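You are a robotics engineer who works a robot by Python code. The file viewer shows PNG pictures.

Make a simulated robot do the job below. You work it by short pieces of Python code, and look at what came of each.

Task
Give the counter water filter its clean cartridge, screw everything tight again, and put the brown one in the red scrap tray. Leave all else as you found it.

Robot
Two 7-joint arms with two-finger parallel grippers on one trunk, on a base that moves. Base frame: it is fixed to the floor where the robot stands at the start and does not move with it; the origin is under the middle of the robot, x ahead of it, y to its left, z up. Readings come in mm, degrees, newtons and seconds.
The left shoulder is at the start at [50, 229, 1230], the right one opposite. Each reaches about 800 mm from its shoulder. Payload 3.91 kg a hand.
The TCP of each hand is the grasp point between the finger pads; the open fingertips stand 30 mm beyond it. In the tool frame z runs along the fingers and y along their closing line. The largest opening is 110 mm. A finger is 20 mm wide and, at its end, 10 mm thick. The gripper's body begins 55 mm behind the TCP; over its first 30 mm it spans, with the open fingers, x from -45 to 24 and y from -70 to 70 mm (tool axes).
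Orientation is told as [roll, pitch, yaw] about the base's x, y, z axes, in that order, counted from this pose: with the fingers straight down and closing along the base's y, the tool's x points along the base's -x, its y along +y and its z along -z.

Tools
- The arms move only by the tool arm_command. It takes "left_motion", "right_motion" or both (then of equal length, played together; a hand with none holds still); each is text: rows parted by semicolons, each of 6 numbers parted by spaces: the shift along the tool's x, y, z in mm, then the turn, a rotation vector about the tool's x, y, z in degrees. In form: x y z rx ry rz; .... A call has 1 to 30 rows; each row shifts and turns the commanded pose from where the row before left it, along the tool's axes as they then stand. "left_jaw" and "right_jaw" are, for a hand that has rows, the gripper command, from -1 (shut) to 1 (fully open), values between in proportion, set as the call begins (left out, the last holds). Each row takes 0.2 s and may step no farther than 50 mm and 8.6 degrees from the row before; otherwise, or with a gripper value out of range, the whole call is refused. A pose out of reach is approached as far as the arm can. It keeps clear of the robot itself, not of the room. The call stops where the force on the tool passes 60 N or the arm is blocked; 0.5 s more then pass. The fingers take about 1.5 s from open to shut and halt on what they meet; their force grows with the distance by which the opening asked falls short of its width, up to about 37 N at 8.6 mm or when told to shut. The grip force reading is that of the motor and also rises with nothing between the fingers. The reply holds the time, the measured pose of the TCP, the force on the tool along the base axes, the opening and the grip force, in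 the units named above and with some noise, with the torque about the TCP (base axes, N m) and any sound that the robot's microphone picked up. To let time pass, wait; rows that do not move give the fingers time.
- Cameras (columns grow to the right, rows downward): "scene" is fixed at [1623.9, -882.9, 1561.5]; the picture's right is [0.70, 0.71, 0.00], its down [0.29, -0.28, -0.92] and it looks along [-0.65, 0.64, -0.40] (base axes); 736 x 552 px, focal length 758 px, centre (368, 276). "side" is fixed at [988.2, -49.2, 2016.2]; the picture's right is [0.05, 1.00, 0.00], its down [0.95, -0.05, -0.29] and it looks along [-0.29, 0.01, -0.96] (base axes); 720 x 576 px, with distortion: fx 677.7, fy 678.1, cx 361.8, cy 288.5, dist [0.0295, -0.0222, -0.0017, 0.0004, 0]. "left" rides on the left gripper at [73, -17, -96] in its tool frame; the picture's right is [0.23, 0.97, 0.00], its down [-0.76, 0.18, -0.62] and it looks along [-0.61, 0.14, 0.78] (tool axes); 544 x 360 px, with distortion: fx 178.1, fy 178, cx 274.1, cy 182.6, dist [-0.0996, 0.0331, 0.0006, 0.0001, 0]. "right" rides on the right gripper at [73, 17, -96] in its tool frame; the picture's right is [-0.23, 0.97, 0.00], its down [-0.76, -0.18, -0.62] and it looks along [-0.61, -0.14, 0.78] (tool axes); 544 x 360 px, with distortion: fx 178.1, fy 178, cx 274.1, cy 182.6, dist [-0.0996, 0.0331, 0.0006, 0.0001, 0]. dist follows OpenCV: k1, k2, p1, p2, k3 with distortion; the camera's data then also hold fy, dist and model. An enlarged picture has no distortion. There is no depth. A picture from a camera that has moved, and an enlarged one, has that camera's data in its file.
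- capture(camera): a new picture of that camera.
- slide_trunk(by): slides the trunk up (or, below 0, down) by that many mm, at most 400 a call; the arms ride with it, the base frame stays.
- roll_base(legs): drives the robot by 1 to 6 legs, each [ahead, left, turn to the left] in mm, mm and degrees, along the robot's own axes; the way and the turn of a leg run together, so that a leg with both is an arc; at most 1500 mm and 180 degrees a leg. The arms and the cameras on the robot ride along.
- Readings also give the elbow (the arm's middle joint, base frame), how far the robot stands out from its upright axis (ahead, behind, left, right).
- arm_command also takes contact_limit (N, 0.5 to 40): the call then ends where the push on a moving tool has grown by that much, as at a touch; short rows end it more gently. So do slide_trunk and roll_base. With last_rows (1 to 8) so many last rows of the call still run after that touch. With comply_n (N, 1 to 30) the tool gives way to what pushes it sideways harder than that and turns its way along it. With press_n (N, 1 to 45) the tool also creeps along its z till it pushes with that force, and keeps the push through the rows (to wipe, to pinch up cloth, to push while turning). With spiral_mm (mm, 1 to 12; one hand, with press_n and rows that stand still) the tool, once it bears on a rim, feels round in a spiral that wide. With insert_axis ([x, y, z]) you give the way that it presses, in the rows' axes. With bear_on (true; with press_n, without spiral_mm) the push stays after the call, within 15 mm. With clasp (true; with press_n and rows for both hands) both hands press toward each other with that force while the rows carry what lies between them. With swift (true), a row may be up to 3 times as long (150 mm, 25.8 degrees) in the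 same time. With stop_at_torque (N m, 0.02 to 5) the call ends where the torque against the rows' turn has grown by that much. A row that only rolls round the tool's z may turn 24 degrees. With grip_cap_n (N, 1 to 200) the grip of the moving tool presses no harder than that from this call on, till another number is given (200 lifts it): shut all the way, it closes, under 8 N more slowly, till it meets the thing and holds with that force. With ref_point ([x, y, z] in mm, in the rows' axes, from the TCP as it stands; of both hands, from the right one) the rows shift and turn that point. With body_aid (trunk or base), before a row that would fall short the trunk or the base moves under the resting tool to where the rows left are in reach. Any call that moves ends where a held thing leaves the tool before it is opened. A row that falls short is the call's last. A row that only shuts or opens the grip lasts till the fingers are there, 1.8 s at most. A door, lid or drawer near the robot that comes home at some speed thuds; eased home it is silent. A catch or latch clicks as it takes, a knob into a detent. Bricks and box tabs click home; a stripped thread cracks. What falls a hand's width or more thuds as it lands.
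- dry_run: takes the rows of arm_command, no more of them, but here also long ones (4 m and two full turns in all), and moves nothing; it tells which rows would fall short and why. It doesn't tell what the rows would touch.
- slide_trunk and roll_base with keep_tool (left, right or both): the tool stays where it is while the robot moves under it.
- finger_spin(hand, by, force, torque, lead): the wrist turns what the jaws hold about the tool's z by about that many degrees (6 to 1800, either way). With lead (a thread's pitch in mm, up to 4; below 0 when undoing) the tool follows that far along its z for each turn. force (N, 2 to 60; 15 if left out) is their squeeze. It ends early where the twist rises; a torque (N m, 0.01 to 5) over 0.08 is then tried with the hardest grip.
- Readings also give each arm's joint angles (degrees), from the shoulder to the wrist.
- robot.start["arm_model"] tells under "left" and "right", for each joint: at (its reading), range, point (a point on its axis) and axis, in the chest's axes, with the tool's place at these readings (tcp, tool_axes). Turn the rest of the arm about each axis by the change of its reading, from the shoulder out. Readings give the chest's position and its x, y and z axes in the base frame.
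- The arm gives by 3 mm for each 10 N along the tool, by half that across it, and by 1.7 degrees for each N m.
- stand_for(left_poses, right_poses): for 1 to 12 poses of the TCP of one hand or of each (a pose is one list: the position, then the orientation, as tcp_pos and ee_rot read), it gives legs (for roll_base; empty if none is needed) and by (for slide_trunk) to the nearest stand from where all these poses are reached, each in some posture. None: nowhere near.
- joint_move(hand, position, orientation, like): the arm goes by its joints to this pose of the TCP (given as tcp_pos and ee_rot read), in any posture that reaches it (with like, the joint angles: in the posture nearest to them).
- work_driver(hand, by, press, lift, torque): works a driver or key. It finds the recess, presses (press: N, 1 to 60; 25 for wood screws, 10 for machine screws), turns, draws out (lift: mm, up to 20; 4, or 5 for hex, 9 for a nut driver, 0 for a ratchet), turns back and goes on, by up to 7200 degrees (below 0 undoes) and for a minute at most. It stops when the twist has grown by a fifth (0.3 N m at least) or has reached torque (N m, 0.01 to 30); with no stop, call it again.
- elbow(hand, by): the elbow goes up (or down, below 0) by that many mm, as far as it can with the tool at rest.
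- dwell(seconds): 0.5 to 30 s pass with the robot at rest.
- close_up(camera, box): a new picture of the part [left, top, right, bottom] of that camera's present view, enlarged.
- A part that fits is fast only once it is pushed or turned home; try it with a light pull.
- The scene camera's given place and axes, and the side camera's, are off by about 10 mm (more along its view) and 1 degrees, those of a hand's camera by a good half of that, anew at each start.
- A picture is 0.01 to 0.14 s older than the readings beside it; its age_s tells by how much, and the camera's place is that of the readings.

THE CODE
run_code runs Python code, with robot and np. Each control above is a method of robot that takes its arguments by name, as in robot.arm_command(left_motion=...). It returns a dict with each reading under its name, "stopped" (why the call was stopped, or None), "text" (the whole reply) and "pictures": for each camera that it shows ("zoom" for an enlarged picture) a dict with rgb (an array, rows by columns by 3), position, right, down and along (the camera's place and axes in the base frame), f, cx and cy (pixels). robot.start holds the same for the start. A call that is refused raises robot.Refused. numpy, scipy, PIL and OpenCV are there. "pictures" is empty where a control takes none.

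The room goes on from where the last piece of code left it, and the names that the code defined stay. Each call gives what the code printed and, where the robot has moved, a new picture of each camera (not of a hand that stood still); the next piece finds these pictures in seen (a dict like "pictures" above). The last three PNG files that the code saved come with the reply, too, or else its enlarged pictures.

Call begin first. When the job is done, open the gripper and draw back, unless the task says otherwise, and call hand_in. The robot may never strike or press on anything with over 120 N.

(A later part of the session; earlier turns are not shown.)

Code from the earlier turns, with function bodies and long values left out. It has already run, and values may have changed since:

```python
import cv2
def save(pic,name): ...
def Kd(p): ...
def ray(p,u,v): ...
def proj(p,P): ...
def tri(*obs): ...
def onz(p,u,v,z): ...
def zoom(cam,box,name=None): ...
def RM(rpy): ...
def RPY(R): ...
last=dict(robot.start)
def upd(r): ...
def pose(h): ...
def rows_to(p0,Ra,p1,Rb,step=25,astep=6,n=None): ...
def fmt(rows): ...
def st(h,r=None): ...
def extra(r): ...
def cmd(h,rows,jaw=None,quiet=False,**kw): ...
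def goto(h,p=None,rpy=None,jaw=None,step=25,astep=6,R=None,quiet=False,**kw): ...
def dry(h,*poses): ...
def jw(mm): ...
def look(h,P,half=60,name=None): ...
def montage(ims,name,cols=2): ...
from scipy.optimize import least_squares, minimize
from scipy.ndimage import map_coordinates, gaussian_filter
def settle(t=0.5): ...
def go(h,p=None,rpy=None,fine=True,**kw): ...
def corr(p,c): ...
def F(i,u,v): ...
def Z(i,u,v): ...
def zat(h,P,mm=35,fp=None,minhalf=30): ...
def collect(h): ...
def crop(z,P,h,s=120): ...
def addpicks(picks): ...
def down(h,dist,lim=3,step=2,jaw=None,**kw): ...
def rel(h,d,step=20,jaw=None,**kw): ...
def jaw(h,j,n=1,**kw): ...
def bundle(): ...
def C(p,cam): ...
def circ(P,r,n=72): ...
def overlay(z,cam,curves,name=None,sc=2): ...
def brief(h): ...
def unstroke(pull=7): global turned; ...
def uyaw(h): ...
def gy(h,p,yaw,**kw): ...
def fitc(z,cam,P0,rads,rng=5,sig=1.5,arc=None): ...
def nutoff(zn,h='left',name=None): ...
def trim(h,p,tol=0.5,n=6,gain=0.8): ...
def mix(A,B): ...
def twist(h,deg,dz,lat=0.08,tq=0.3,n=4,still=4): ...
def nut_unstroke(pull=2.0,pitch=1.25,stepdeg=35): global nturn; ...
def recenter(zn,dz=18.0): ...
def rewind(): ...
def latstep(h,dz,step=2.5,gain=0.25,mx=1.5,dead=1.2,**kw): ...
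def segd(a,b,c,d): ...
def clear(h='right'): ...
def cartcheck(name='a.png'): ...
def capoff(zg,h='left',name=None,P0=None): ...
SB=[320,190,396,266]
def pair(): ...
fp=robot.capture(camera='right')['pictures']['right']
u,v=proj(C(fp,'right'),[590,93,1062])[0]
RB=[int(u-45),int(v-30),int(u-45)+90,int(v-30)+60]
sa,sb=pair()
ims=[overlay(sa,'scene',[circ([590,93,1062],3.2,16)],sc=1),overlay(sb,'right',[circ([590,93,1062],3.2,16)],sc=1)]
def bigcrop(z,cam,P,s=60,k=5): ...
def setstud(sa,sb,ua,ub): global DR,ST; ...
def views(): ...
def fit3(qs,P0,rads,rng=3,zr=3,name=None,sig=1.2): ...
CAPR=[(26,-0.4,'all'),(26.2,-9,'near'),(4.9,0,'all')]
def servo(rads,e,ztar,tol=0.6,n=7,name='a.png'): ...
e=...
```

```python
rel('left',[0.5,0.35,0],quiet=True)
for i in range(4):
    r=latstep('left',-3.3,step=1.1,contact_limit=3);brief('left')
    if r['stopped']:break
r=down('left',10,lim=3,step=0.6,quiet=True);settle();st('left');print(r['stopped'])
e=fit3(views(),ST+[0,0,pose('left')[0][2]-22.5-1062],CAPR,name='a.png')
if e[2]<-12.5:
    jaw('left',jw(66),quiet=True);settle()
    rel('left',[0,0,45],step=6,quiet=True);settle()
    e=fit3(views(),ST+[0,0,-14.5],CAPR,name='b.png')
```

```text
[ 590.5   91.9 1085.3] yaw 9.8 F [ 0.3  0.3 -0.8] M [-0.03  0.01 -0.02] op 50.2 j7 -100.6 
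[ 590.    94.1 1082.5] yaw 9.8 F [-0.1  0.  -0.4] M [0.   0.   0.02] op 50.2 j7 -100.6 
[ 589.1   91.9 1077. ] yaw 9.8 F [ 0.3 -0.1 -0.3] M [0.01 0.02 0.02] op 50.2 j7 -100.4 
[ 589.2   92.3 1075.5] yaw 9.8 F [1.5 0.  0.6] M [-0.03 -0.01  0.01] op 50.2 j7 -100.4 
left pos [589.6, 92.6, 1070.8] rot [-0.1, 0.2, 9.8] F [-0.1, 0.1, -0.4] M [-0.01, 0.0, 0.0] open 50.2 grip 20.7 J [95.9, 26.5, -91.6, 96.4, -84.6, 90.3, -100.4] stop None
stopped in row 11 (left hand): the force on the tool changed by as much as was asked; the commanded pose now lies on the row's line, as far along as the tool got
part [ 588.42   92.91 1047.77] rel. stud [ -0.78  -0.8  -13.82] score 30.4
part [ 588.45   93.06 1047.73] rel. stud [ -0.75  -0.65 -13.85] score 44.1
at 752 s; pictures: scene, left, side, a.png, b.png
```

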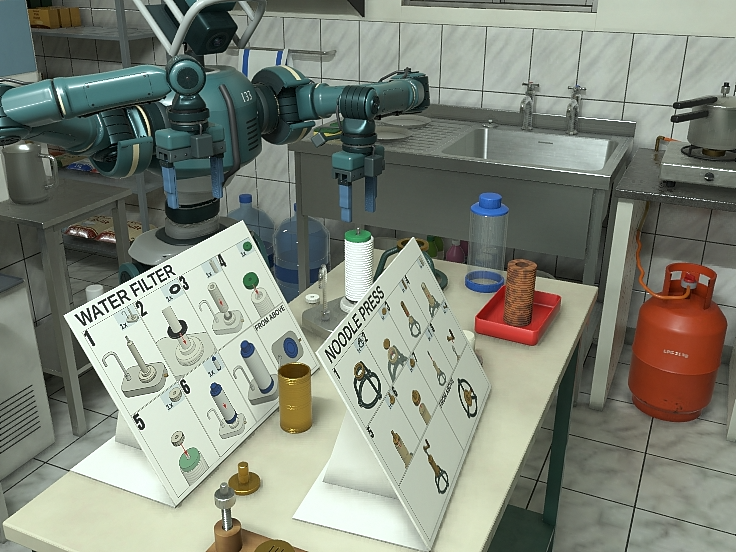

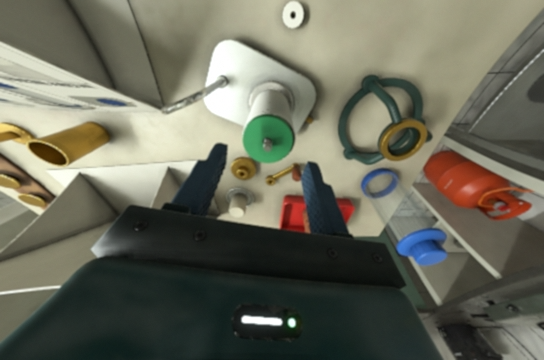

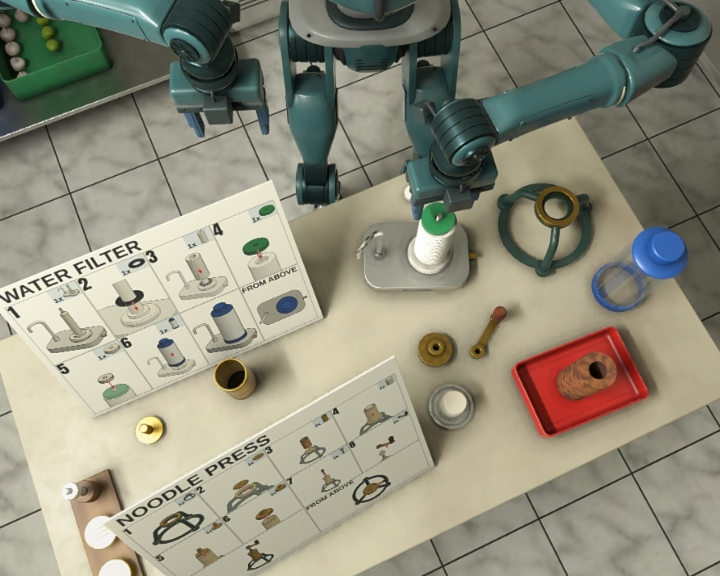

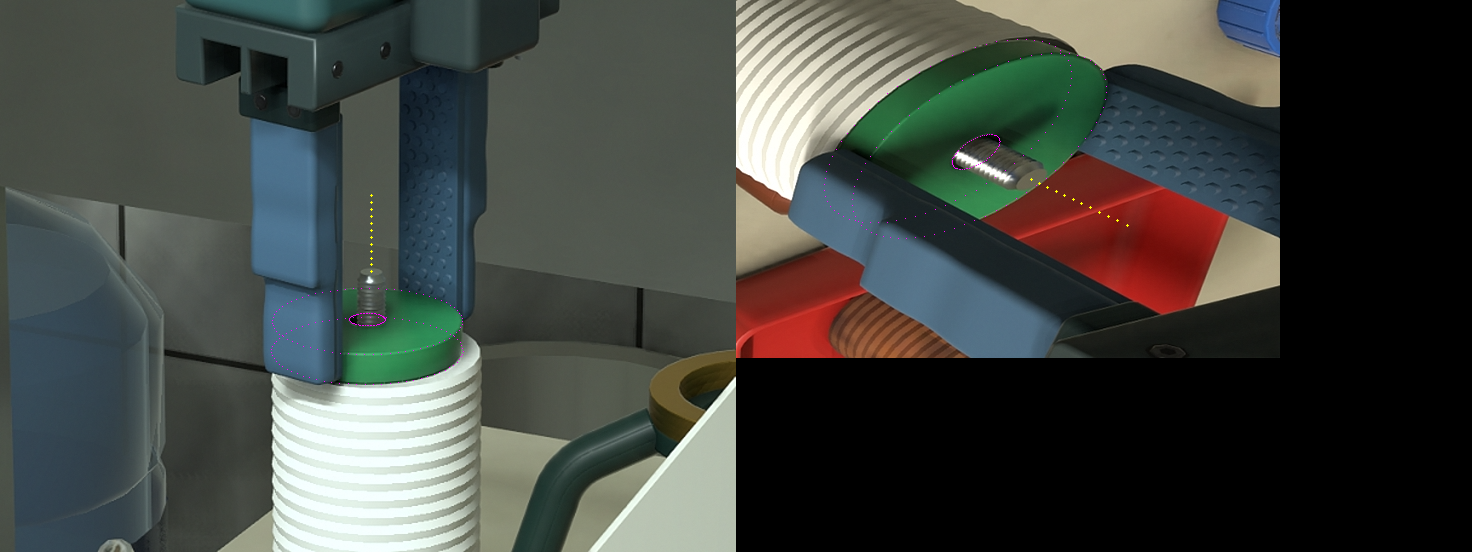

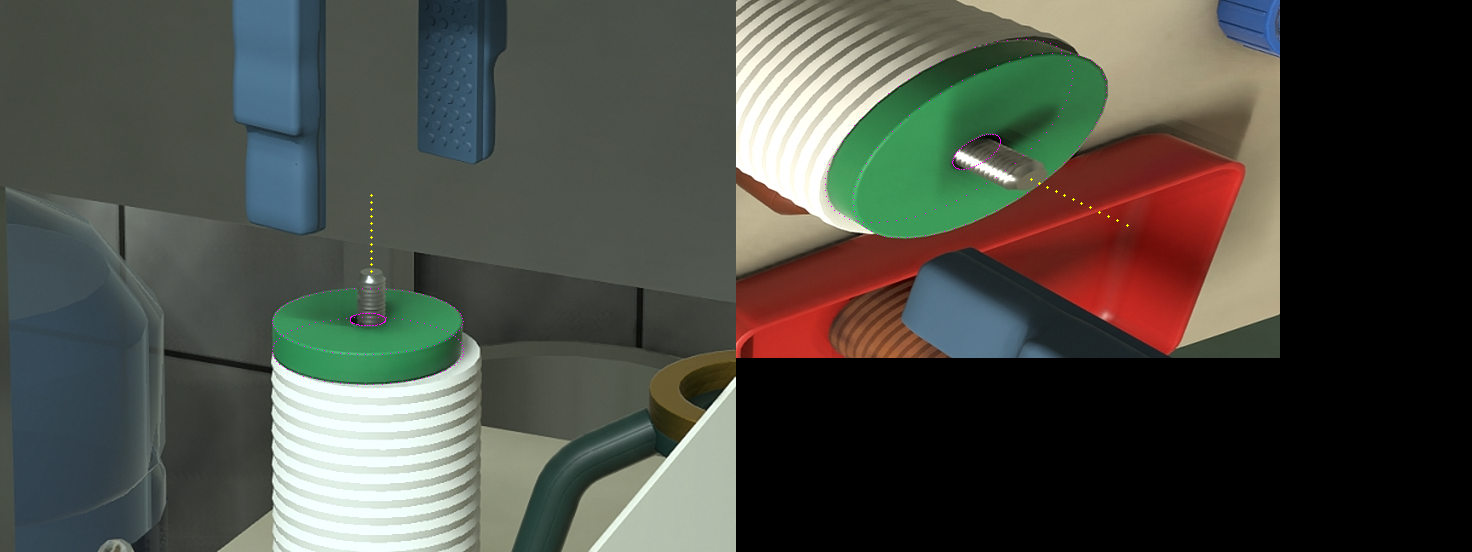

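```python
ec=fit3([dict(q) for q in (C(sa,'scene'),dict(C(sb,'right'),position=C(sb,'right')['position']+DR))],ST+[1,1,-23],[(28.3,0,'all'),(13.8,0,'all')],name=None)
gy('left',[589.5,93.5,1115],135,fine=False,jaw=jw(68))
gy('left',[589.5,93.5,1050],135,fine=False,step=6)
def fingers_mid(z):
    # horizontal centre of the blue fingers in the scene zoom, in mm from the stud
    im=z['rgb'].astype(int);m=(im[...,2]>im[...,0]+35)&(im[...,2]>im[...,1]+8)
    q=C(z,'scene');p=pose('left')[0];v=int(proj(q,[ST[0],ST[1],p[2]-18])[0][1]);u0=proj(q,[ST[0],ST[1],p[2]-18])[0][0]
    cols=np.where(m[v-5:v+5].mean(0)>.6)[0];cols=cols[np.abs(cols-u0)<210]
    s=np.linalg.norm(ST-q['position'])/q['f']
    print('finger span',cols.min(),cols.max(),'mid off mm',((cols.min()+cols.max())/2-u0)*s)
    return ((cols.min()+cols.max())/2-u0)*s
LAT=np.array([.701,.713,0])
for i in range(5):
    z=zoom('scene',SB);o=fingers_mid(z)
    if abs(o)<0.4:break
    rel('left',-o*LAT*.8,quiet=True);settle()
save(z,'a.png');st('left')
```

```text
part [ 590.3    94.62 1038.59] rel. stud [  1.1    0.91 -22.99] score 38.3
left pos [588.1, 93.6, 1115.2] rot [0.1, 0.2, 135.0] F [-0.2, 0.3, -0.3] M [-0.04, -0.04, 0.0] open 68.1 grip 0.0 J [105.0, 26.2, -95.5, 95.2, -76.6, 89.8, 23.4] stop None
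left pos [591.3, 93.1, 1049.6] rot [0.1, 0.2, 134.9] F [-0.1, 0.7, -0.9] M [-0.01, -0.02, 0.01] open 68.1 grip 0.0 J [98.8, 26.1, -99.1, 96.5, -82.7, 83.8, 24.3] stop None
finger span 208 539 mid off mm 0.6303382116389156
finger span 205 535 mid off mm -0.3233993439259056
left pos [590.8, 92.1, 1050.3] rot [0.1, 0.2, 134.9] F [-0.1, 0.1, -0.2] M [0.02, 0.0, -0.04] open 68.1 grip 0.1 J [98.8, 26.1, -99.1, 96.6, -82.7, 83.8, 24.4] stop None
at 761 s; pictures: scene, left, side, a.png
```

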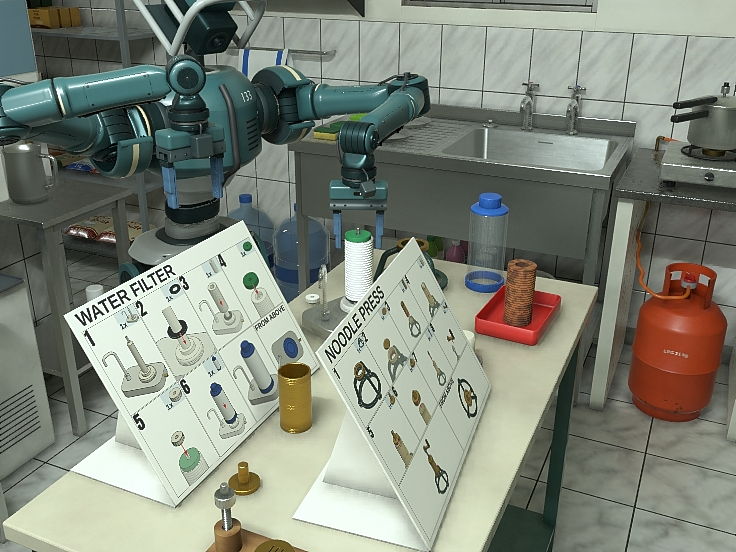

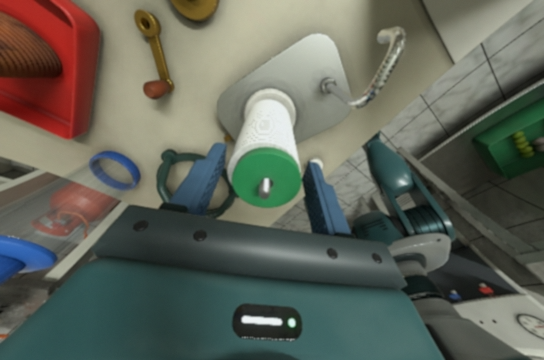

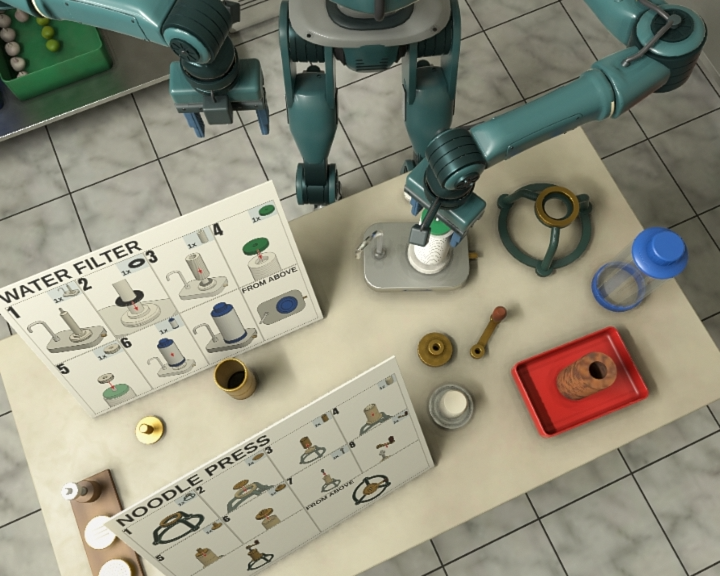

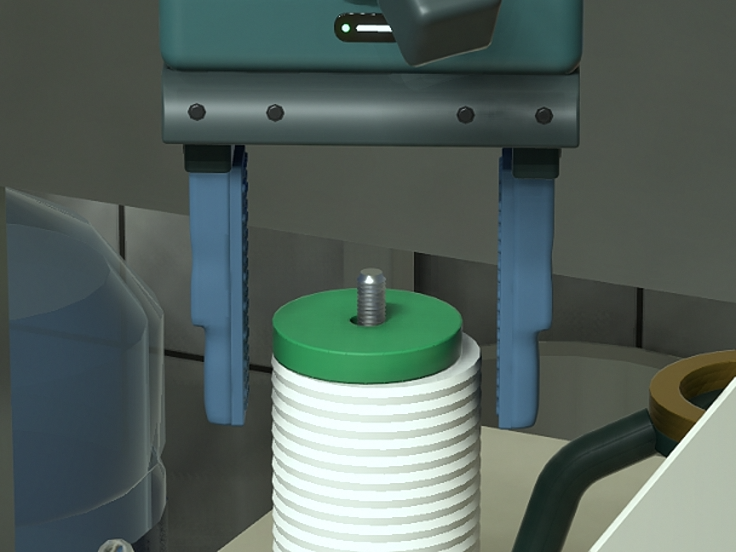

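```python
rel('left',[0,0,-20],step=4,quiet=True);settle()
for i in range(4):
    z=zoom('scene',SB);o=fingers_mid(z)
    if abs(o)<0.5:break
    rel('left',-o*LAT*.8,quiet=True);settle()
jaw('left',-1,quiet=True,grip_cap_n=12);settle();st('left')
jaw('left',jw(66),quiet=True);settle()
z1=zoom('scene',SB)
p=pose('left')[0]
rel('left',[0,0,1071.5-p[2]],step=4,quiet=True);settle()
for i in range(4):
    z=zoom('scene',SB);o=fingers_mid(z)
    if abs(o)<0.4:break
    rel('left',-o*LAT*.8,quiet=True);settle()
jaw('left',-1,quiet=True,grip_cap_n=8);settle();st('left')
jaw('left',jw(66),quiet=True);settle()
rel('left',[0,0,50],step=8,quiet=True);settle()
e=fit3(views(),ST+[0,0,-14],CAPR,name='b.png')
z2=zoom('scene',[320,260,390,330]);montage([z1,z2],'a.png')
```

```text
finger span 210 539 mid off mm 0.8633086257518481
finger span 205 534 mid off mm -0.5008421740531631
finger span 205 534 mid off mm -0.5008421740531631
finger span 205 534 mid off mm -0.5008421740531631
left pos [590.9, 93.4, 1030.0] rot [0.1, 0.2, 134.9] F [-0.3, 0.0, 0.4] M [0.02, 0.01, 0.03] open 56.7 grip 10.5 J [96.8, 26.0, -100.2, 96.6, -84.7, 82.0, 24.5] stop None
finger span 214 538 mid off mm 1.361804105644783
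finger span 210 534 mid off mm 0.27078583299573783
left pos [591.1, 92.7, 1073.4] rot [0.1, 0.1, 134.9] F [-0.5, -0.4, -1.0] M [0.0, 0.05, 0.0] open 49.8 grip 7.5 J [100.8, 25.9, -98.4, 96.0, -80.7, 85.3, 23.9] stop None
part [ 589.88   94.37 1047.79] rel. stud [  0.68   0.66 -13.79] score 45.0
at 778 s; pictures: scene, left, side, b.png, a.png
```

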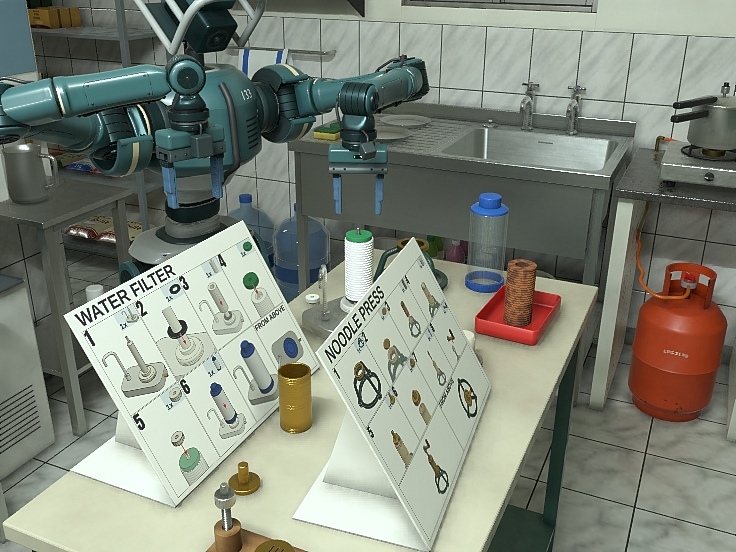

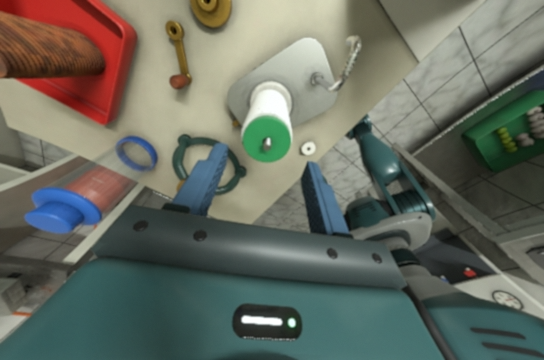

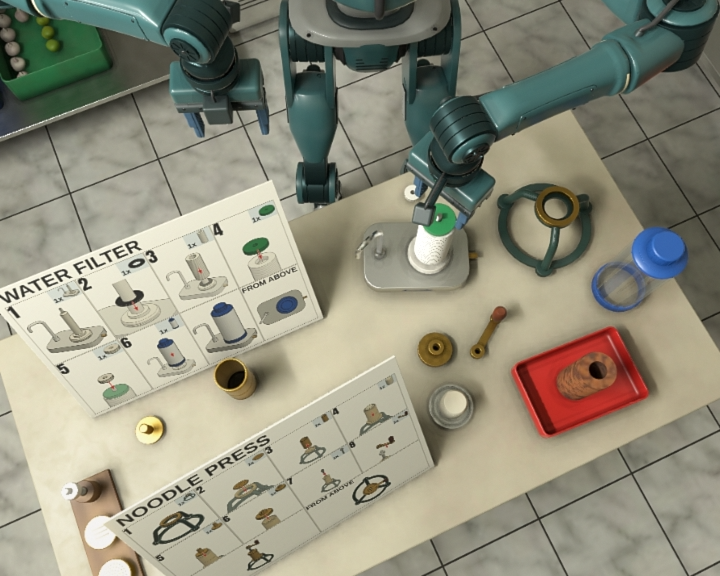

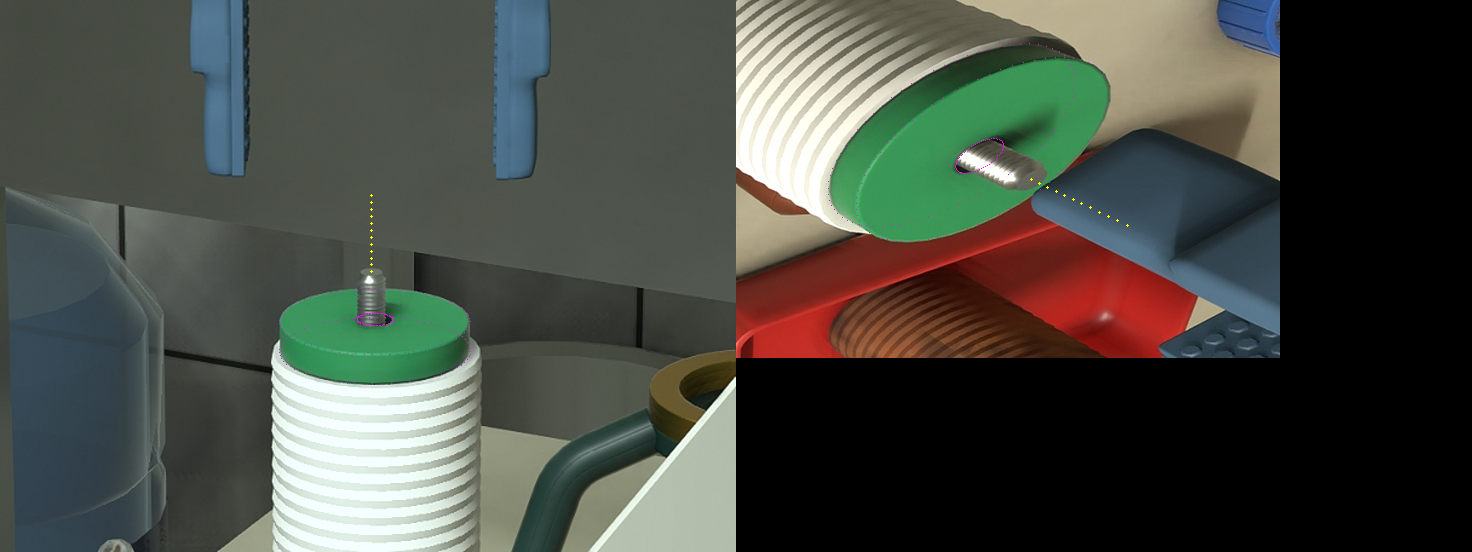

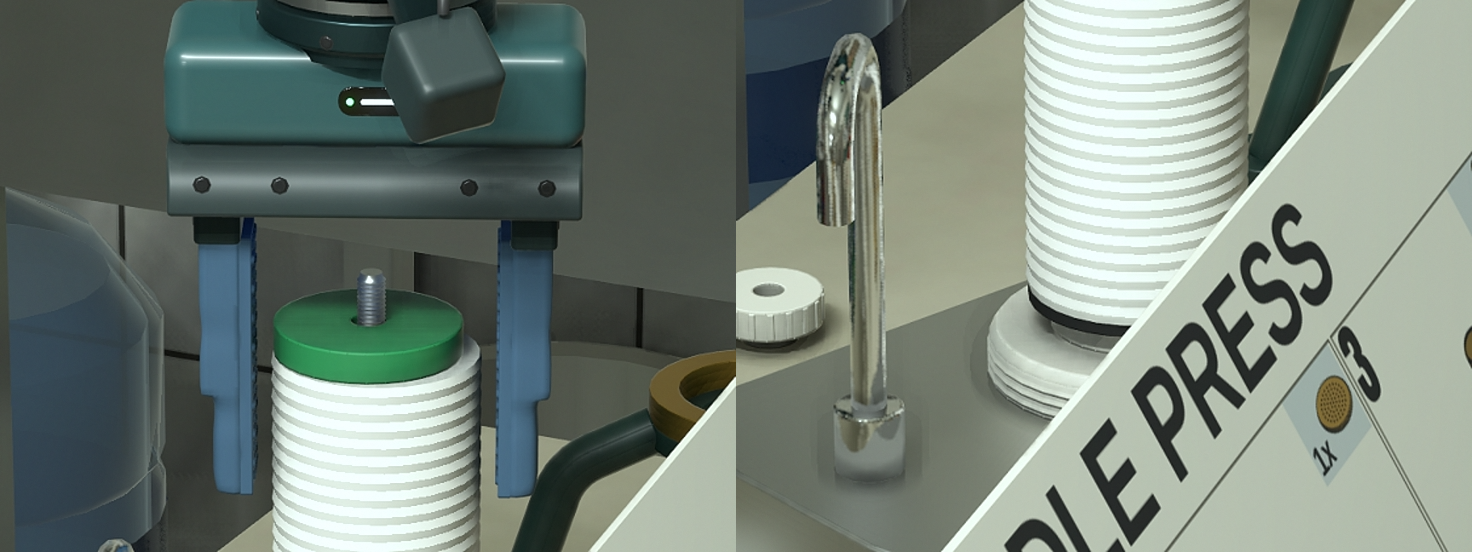

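```python
gy('left',[462.5,75,1125],10,fine=False,jaw=jw(44))
gy('left',[462.5,75,915],10,fine=False,step=15)
d=nutoff(874.)
rel('left',[d[0]*.7,d[1]*.7,-14],step=4,quiet=True);settle()
r=down('left',16,lim=2,step=0.7,quiet=True);settle();st('left');print(r['stopped'])
rel('left',[0,0,3.2],quiet=True);settle()
for i in range(4):
    d=nutoff(pose('left')[0][2]-33.2+14.7)
    if np.linalg.norm(d)<0.8:break
    rel('left',[d[0]*.7,d[1]*.7,0],quiet=True);settle()
jaw('left',-1,quiet=True,grip_cap_n=18);settle();st('left')
rel('left',[0,0,20],step=4,quiet=True);settle();st('left')
d=nutoff(pose('left')[0][2]-18.5,name='a.png')
```

```text
left pos [462.3, 74.0, 1125.4] rot [0.3, -0.2, 10.1] F [-0.5, -0.1, -0.3] M [-0.01, 0.02, -0.01] open 47.9 grip 0.6 J [101.1, 27.4, -83.9, 119.8, -75.9, 95.1, -76.4] stop None
left pos [463.1, 76.1, 915.7] rot [0.1, 0.2, 10.0] F [0.9, -0.1, -0.8] M [0.0, 0.01, -0.02] open 45.2 grip 0.1 J [80.0, 26.6, -104.0, 117.5, -106.5, 78.1, -76.4] stop None
nut [462.83  75.8  874.  ] off [-0.11 -0.34  0.  ] tool [ 0.17 -0.32  0.  ] score 7.6
left pos [462.3, 74.2, 889.7] rot [0.1, 0.3, 10.0] F [0.1, 0.2, -0.1] M [0.02, 0.0, -0.03] open 43.7 grip 0.1 J [77.4, 25.7, -105.9, 115.1, -109.6, 76.1, -76.7] stop None
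stopped in row 19 (left hand): the force on the tool changed by as much as was asked; the commanded pose now lies on the row's line, as far along as the tool got
nut [463.56  75.74 873.8 ] off [-0.24  0.82  0.  ] tool [0.09 0.85 0.  ] score 7.3
nut [462.5   76.53 874.7 ] off [0.1  0.91 0.  ] tool [-0.26  0.88  0.  ] score 6.8
nut [461.94  76.23 874.6 ] off [ 0.44 -1.18  0.  ] tool [-0.23 -1.24 -0.  ] score 6.7
nut [464.34  76.23 873.  ] off [0.74 0.02 0.  ] tool [-0.73 -0.11 -0.  ] score 6.5
left pos [463.6, 76.2, 891.5] rot [0.1, 0.3, 10.0] F [0.1, -0.2, 0.3] M [-0.04, 0.02, -0.02] open 27.1 grip 17.5 J [77.7, 26.1, -105.7, 115.5, -109.3, 76.3, -76.8] stop None
left pos [462.5, 76.1, 912.5] rot [0.1, 0.3, 10.0] F [-0.1, 0.1, -1.0] M [-0.03, 0.01, 0.01] open 27.1 grip 17.8 J [79.6, 26.5, -104.1, 117.2, -106.9, 78.0, -76.4] stop None
nut [464.31  75.95 894.  ] off [ 1.91 -0.17  0.  ] tool [-1.86 -0.5  -0.01] score 5.0
at 801 s; pictures: scene, left, side, a.png
```

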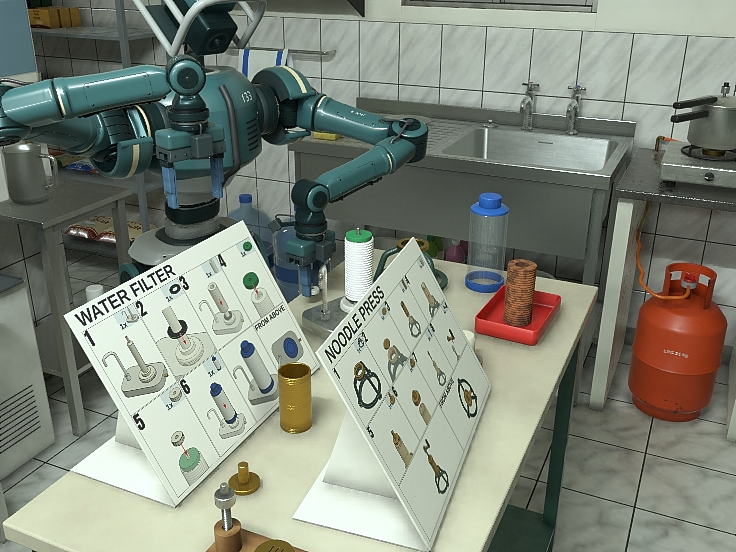

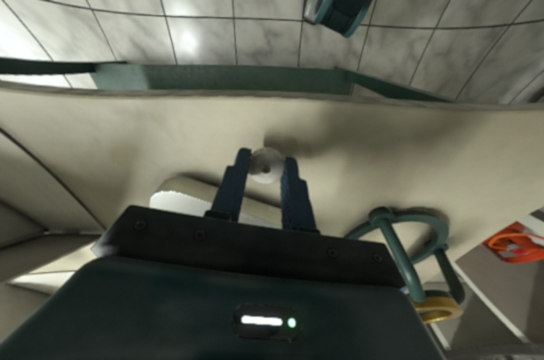

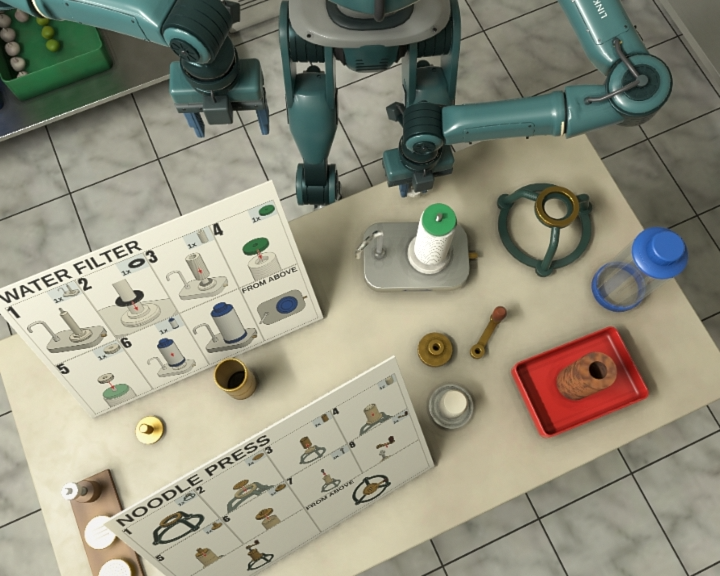

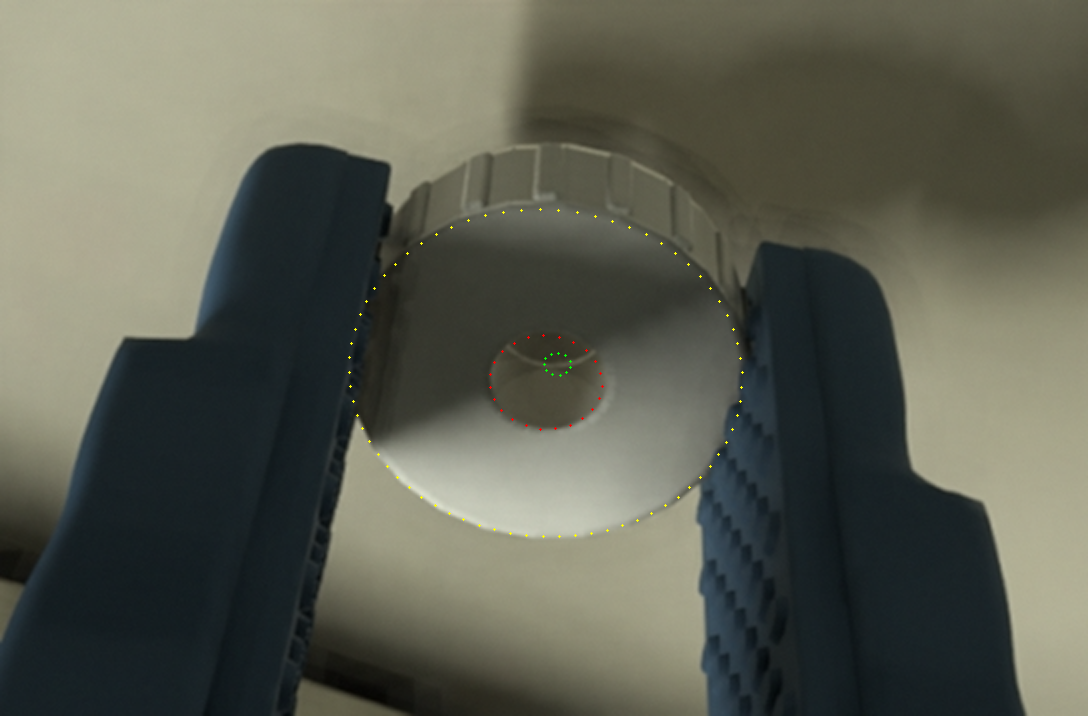

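```python
gy('left',[462.5,75,1130],10,fine=False,step=12)
gy('left',[589,93.5,1130],10,fine=False,step=12)
gy('left',[589,93.5,1108],10,fine=False,step=5)
NUTR=[(15,-0.2,'all'),(15.3,-10,'near'),(4.4,0,'all')]
e1=fit3(views(),ST+[0,0,pose('left')[0][2]-18.5-1062],NUTR,rng=4.2,name='a.png')
cmd('left',[[0,0,0,0,0,-15]]*12,quiet=True);settle();st('left')
e2=fit3(views(),ST+[0,0,e1[2]],NUTR,rng=4.2,name='b.png')
print('eccentricity now',(e2-e1)/2)
d=nutoff(pose('left')[0][2]-18.5)
```

```text
left pos [460.1, 73.9, 1130.1] rot [-0.3, -0.1, 10.0] F [0.0, 0.0, -0.1] M [-0.01, 0.01, -0.05] open 27.1 grip 18.0 J [100.9, 27.8, -82.9, 120.3, -75.6, 95.2, -76.2] stop None
left pos [591.3, 94.3, 1129.5] rot [-0.1, -0.3, 10.0] F [-0.1, -0.3, -0.9] M [0.0, 0.0, -0.02] open 27.1 grip 18.3 J [98.5, 25.9, -84.8, 94.4, -82.0, 98.1, -100.7] stop None
left pos [587.1, 94.3, 1107.8] rot [0.4, -0.1, 9.9] F [-0.2, -0.3, 1.0] M [0.0, -0.04, 0.02] open 27.1 grip 18.0 J [96.6, 26.2, -86.0, 95.8, -83.6, 96.6, -99.9] stop None
part [ 587.65   94.1  1089.8 ] rel. stud [-1.55  0.39 28.22] score 21.8
left pos [587.6, 91.5, 1109.9] rot [-0.2, -0.4, -170.3] F [-0.7, 0.2, -0.8] M [0.01, -0.04, -0.01] open 27.1 grip 18.0 J [104.2, 25.8, -95.6, 95.3, -77.0, 89.7, 78.6] stop None
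part [ 588.71   91.87 1090.57] rel. stud [-0.49 -1.84 28.99] score 21.9
eccentricity now [ 0.53 -1.12  0.38]
nut [ 588.     93.51 1091.4 ] off [0.54 1.97 0.  ] tool [ 0.86 -1.85  0.  ] score 6.2
at 814 s; pictures: scene, left, side, a.png, b.png
```

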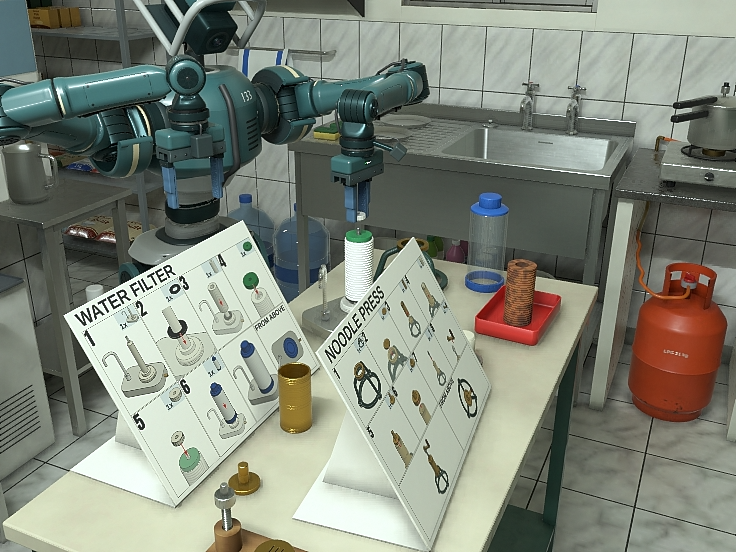

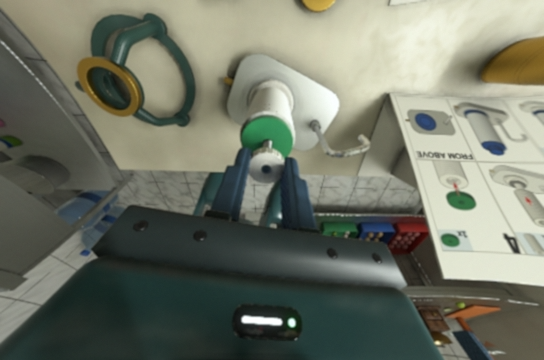

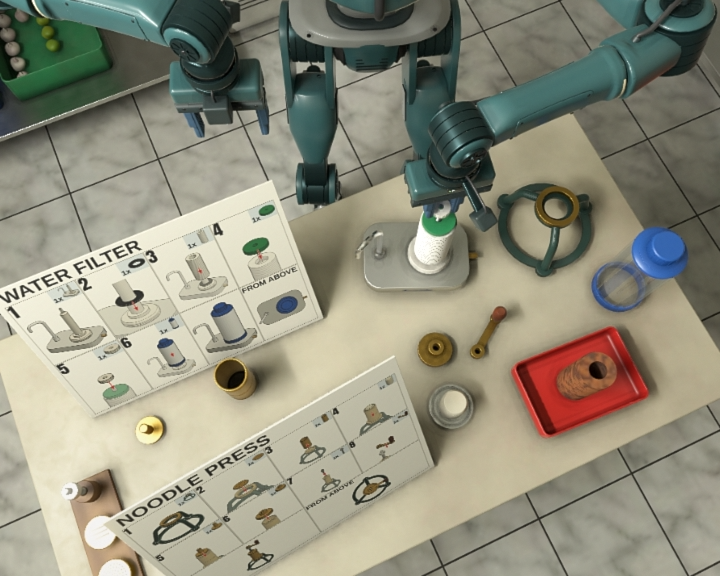

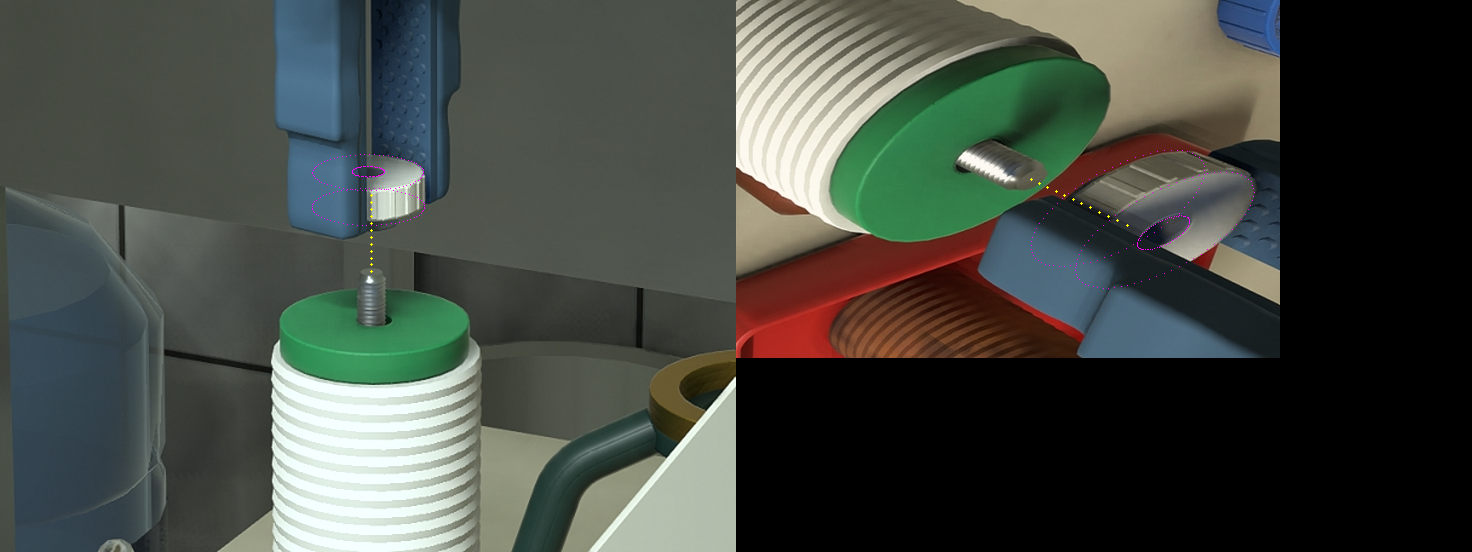

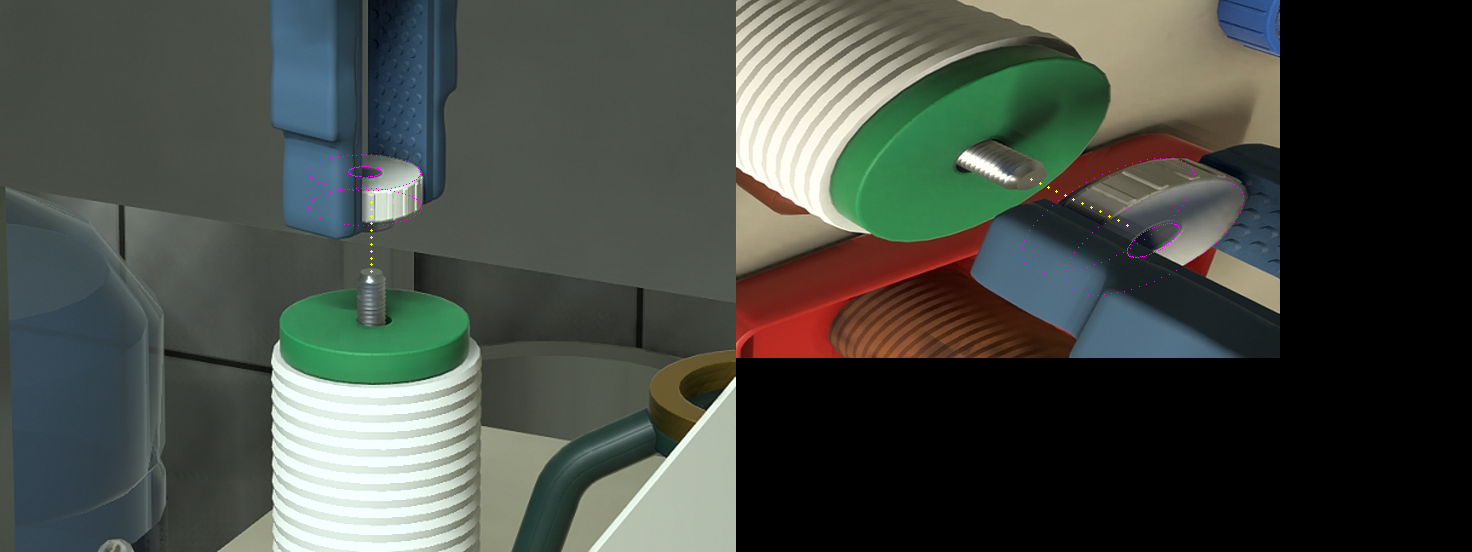

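```python
e=servo(NUTR,e2,17.0,tol=0.45,n=9)
if np.hypot(*e[:2])<0.7:
    r=down('left',7,lim=2.5,step=0.5,quiet=True);settle();st('left');print(r['stopped'])
    e=fit3(views(),ST+[0,0,pose('left')[0][2]-18.5-1062],NUTR,name='b.png')
```

```text
part [ 588.66   94.92 1077.62] rel. stud [-0.54  1.21 16.03] score 22.2
part [ 588.3    94.07 1078.16] rel. stud [-0.9   0.36 16.58] score 22.3
part [ 590.06   93.64 1079.54] rel. stud [ 0.86 -0.07 17.96] score 22.1
part [ 589.32   94.12 1077.54] rel. stud [ 0.12  0.41 15.96] score 22.0
left pos [589.0, 92.9, 1090.8] rot [-0.1, -0.2, -170.3] F [1.2, -2.0, 0.4] M [-0.04, -0.08, -0.01] open 27.1 grip 18.2 J [102.4, 26.3, -96.6, 96.1, -78.9, 87.9, 78.7] stop None
None
part [ 589.33   93.54 1071.58] rel. stud [ 0.13 -0.17 10.  ] score 22.8
at 823 s; pictures: scene, left, side, a.png, b.png
```

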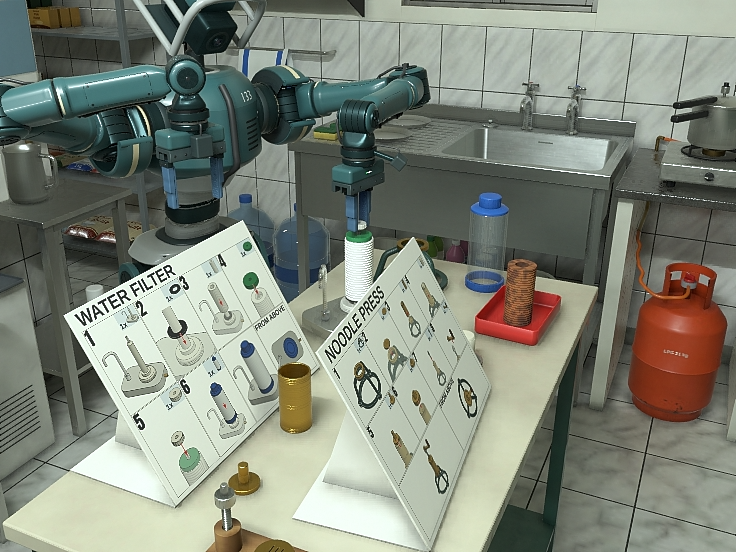

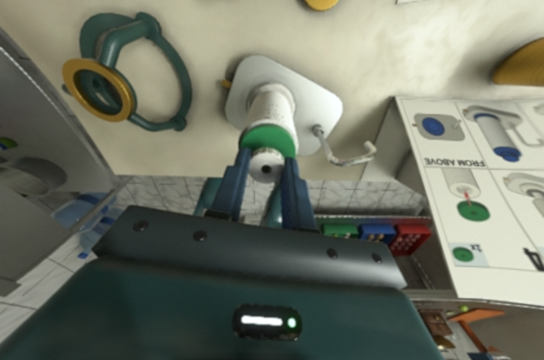

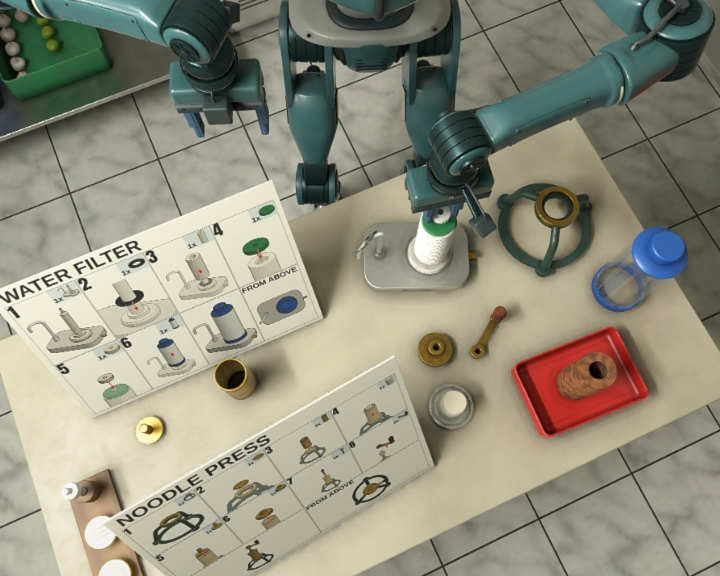

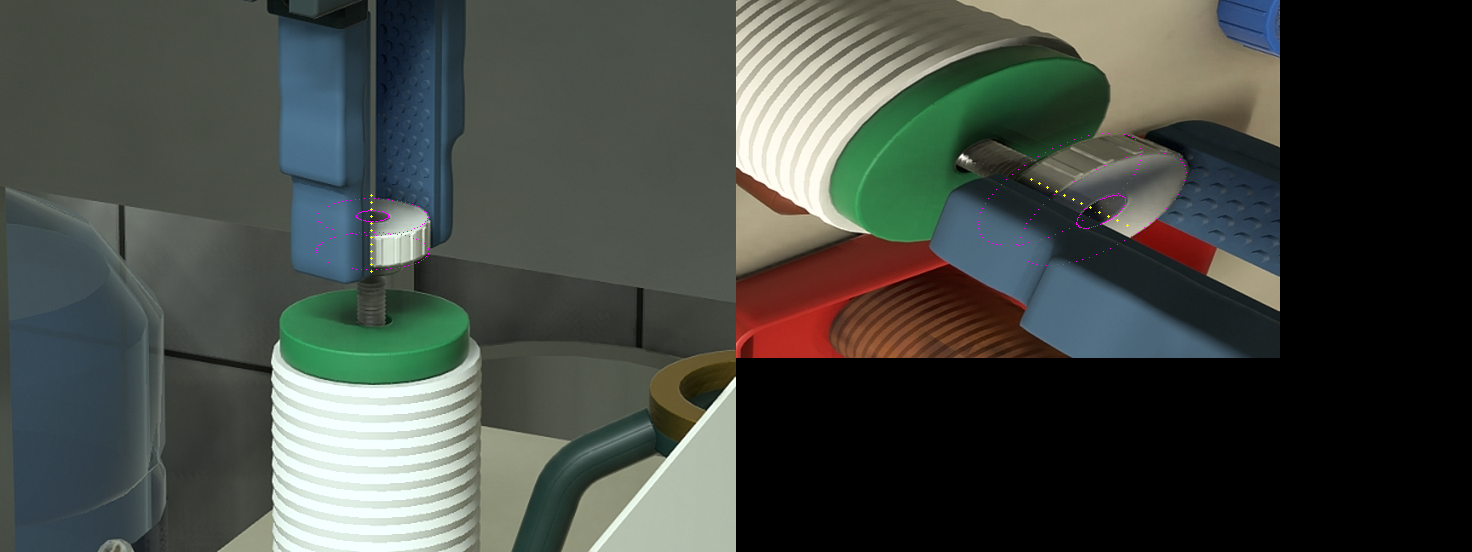

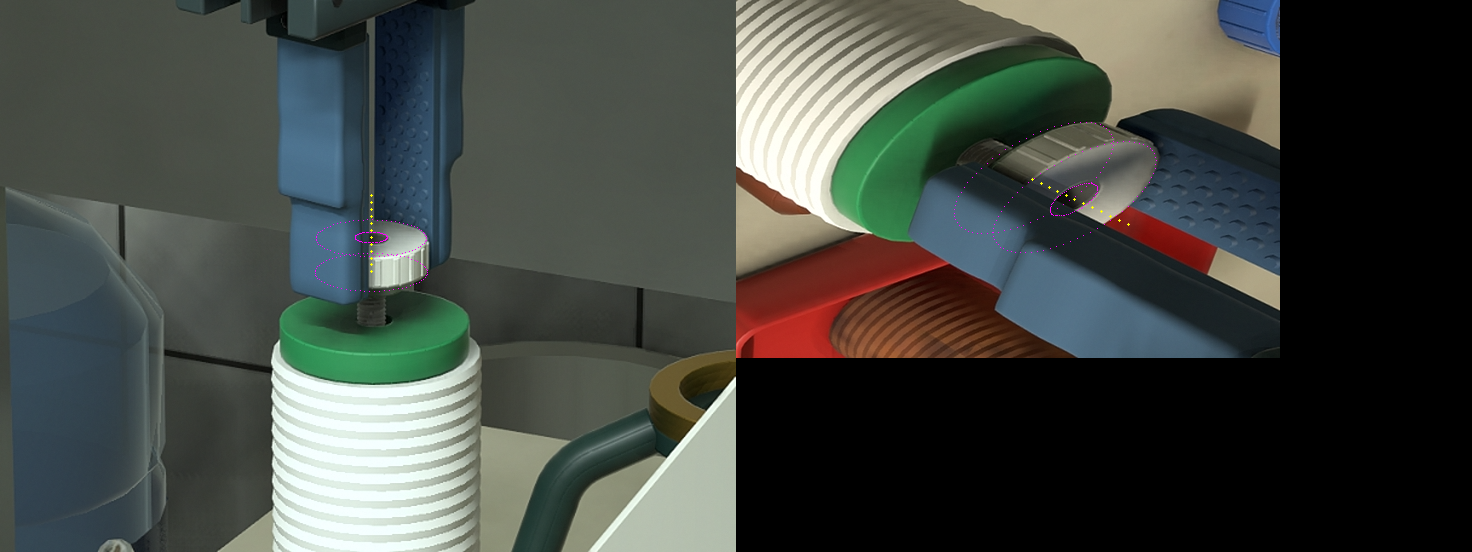

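```python
latstep('left',0,gain=0.15);brief('left')
for i in range(8):
    r=latstep('left',-1.2,gain=0.15,mx=0.6);brief('left')
    if last['left_wrist_force'][2]>2.5:break
e=fit3(views(),ST+[0,0,6],NUTR,name='a.png')
nin=0
def nut_instroke(push=2.5,pitch=1.25,stepdeg=30,tq=0.15,j7min=-135):
    global nin
    for i in range(15):
        fz=last['left_wrist_force'][2]
        dz=np.clip((fz-push)*0.22,-0.7,0.5)-pitch*stepdeg/360
        r=twist('left',-stepdeg,dz,n=5,tq=tq);nin+=stepdeg;print(nin,round(dz,2),end=' ');brief('left')
        if r['stopped']:return 'stop'
        if r['left_joint angles'][6]-stepdeg<j7min:return 'end'
if last['left_wrist_force'][2]>2:
    print(nut_instroke())
    e=fit3(views(),ST+[0,0,5],NUTR,name='b.png')
```

```text
[ 589.1   92.8 1090.7] yaw -170.3 F [ 0.1 -0.7 -0.9] M [-0.03  0.02 -0.03] op 27.1 j7 78.7 
[ 588.4   93.9 1087.9] yaw -170.3 F [-0.2  0.3  0. ] M [0.02 0.   0.  ] op 27.1 j7 78.7 
[ 588.9   94.3 1087.6] yaw -170.3 F [ 0.3 -0.3 -0.6] M [ 0.01 -0.01  0.01] op 27.1 j7 78.7 
[ 588.8   93.8 1086.1] yaw -170.3 F [ 1.3  0.9 -0.1] M [0.02 0.   0.01] op 27.1 j7 78.7 
[ 588.    92.  1086.7] yaw -170.3 F [ 0.3 -0.4  0.1] M [-0.03 -0.04 -0.02] op 27.1 j7 78.8 
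[ 588.    92.  1086.7] yaw -170.3 F [0.6 0.1 3.1] M [-0.04 -0.06 -0.01] op 27.1 j7 78.8 
part [ 589.75   93.36 1066.41] rel. stud [ 0.55 -0.35  4.83] score 22.7
30 0.03 [ 588.    92.2 1086.6] yaw 159.7 F [-0.4 -0.5  2.2] M [0.02 0.04 0.04] op 27.1 j7 48.9 
60 -0.17 [ 588.1   92.3 1086.5] yaw 129.7 F [ 0.3 -0.3  3.8] M [-0.01 -0.03 -0.01] op 27.1 j7 19.3 
90 0.18 [ 588.2   92.4 1086.4] yaw 100.0 F [-0.3  0.   3.5] M [-0.01  0.    0.05] op 27.1 j7 -10.5 
120 0.12 [ 588.3   92.4 1086.3] yaw 69.7 F [ 0.1 -0.4  3.1] M [-0.02  0.04  0.04] op 27.1 j7 -40.6 
150 0.03 [ 590.    93.3 1084.8] yaw 39.5 F [0.4 0.5 3. ] M [-0.13 -0.02  0.07] op 27.1 j7 -70.6 
180 0.01 [ 590.1   93.1 1084.7] yaw 10.1 F [1.4 2.1 0.5] M [-0.02 -0.05  0.  ] op 27.1 j7 -100.0 
210 -0.54 [ 590.    92.9 1084.6] yaw -20.3 F [2.9 0.1 2.4] M [0.07 0.08 0.04] op 27.1 j7 -130.2 
end
part [ 589.7    93.02 1065.8 ] rel. stud [ 0.5  -0.69  4.22] score 24.4
at 843 s; pictures: scene, left, side, a.png, b.png
```

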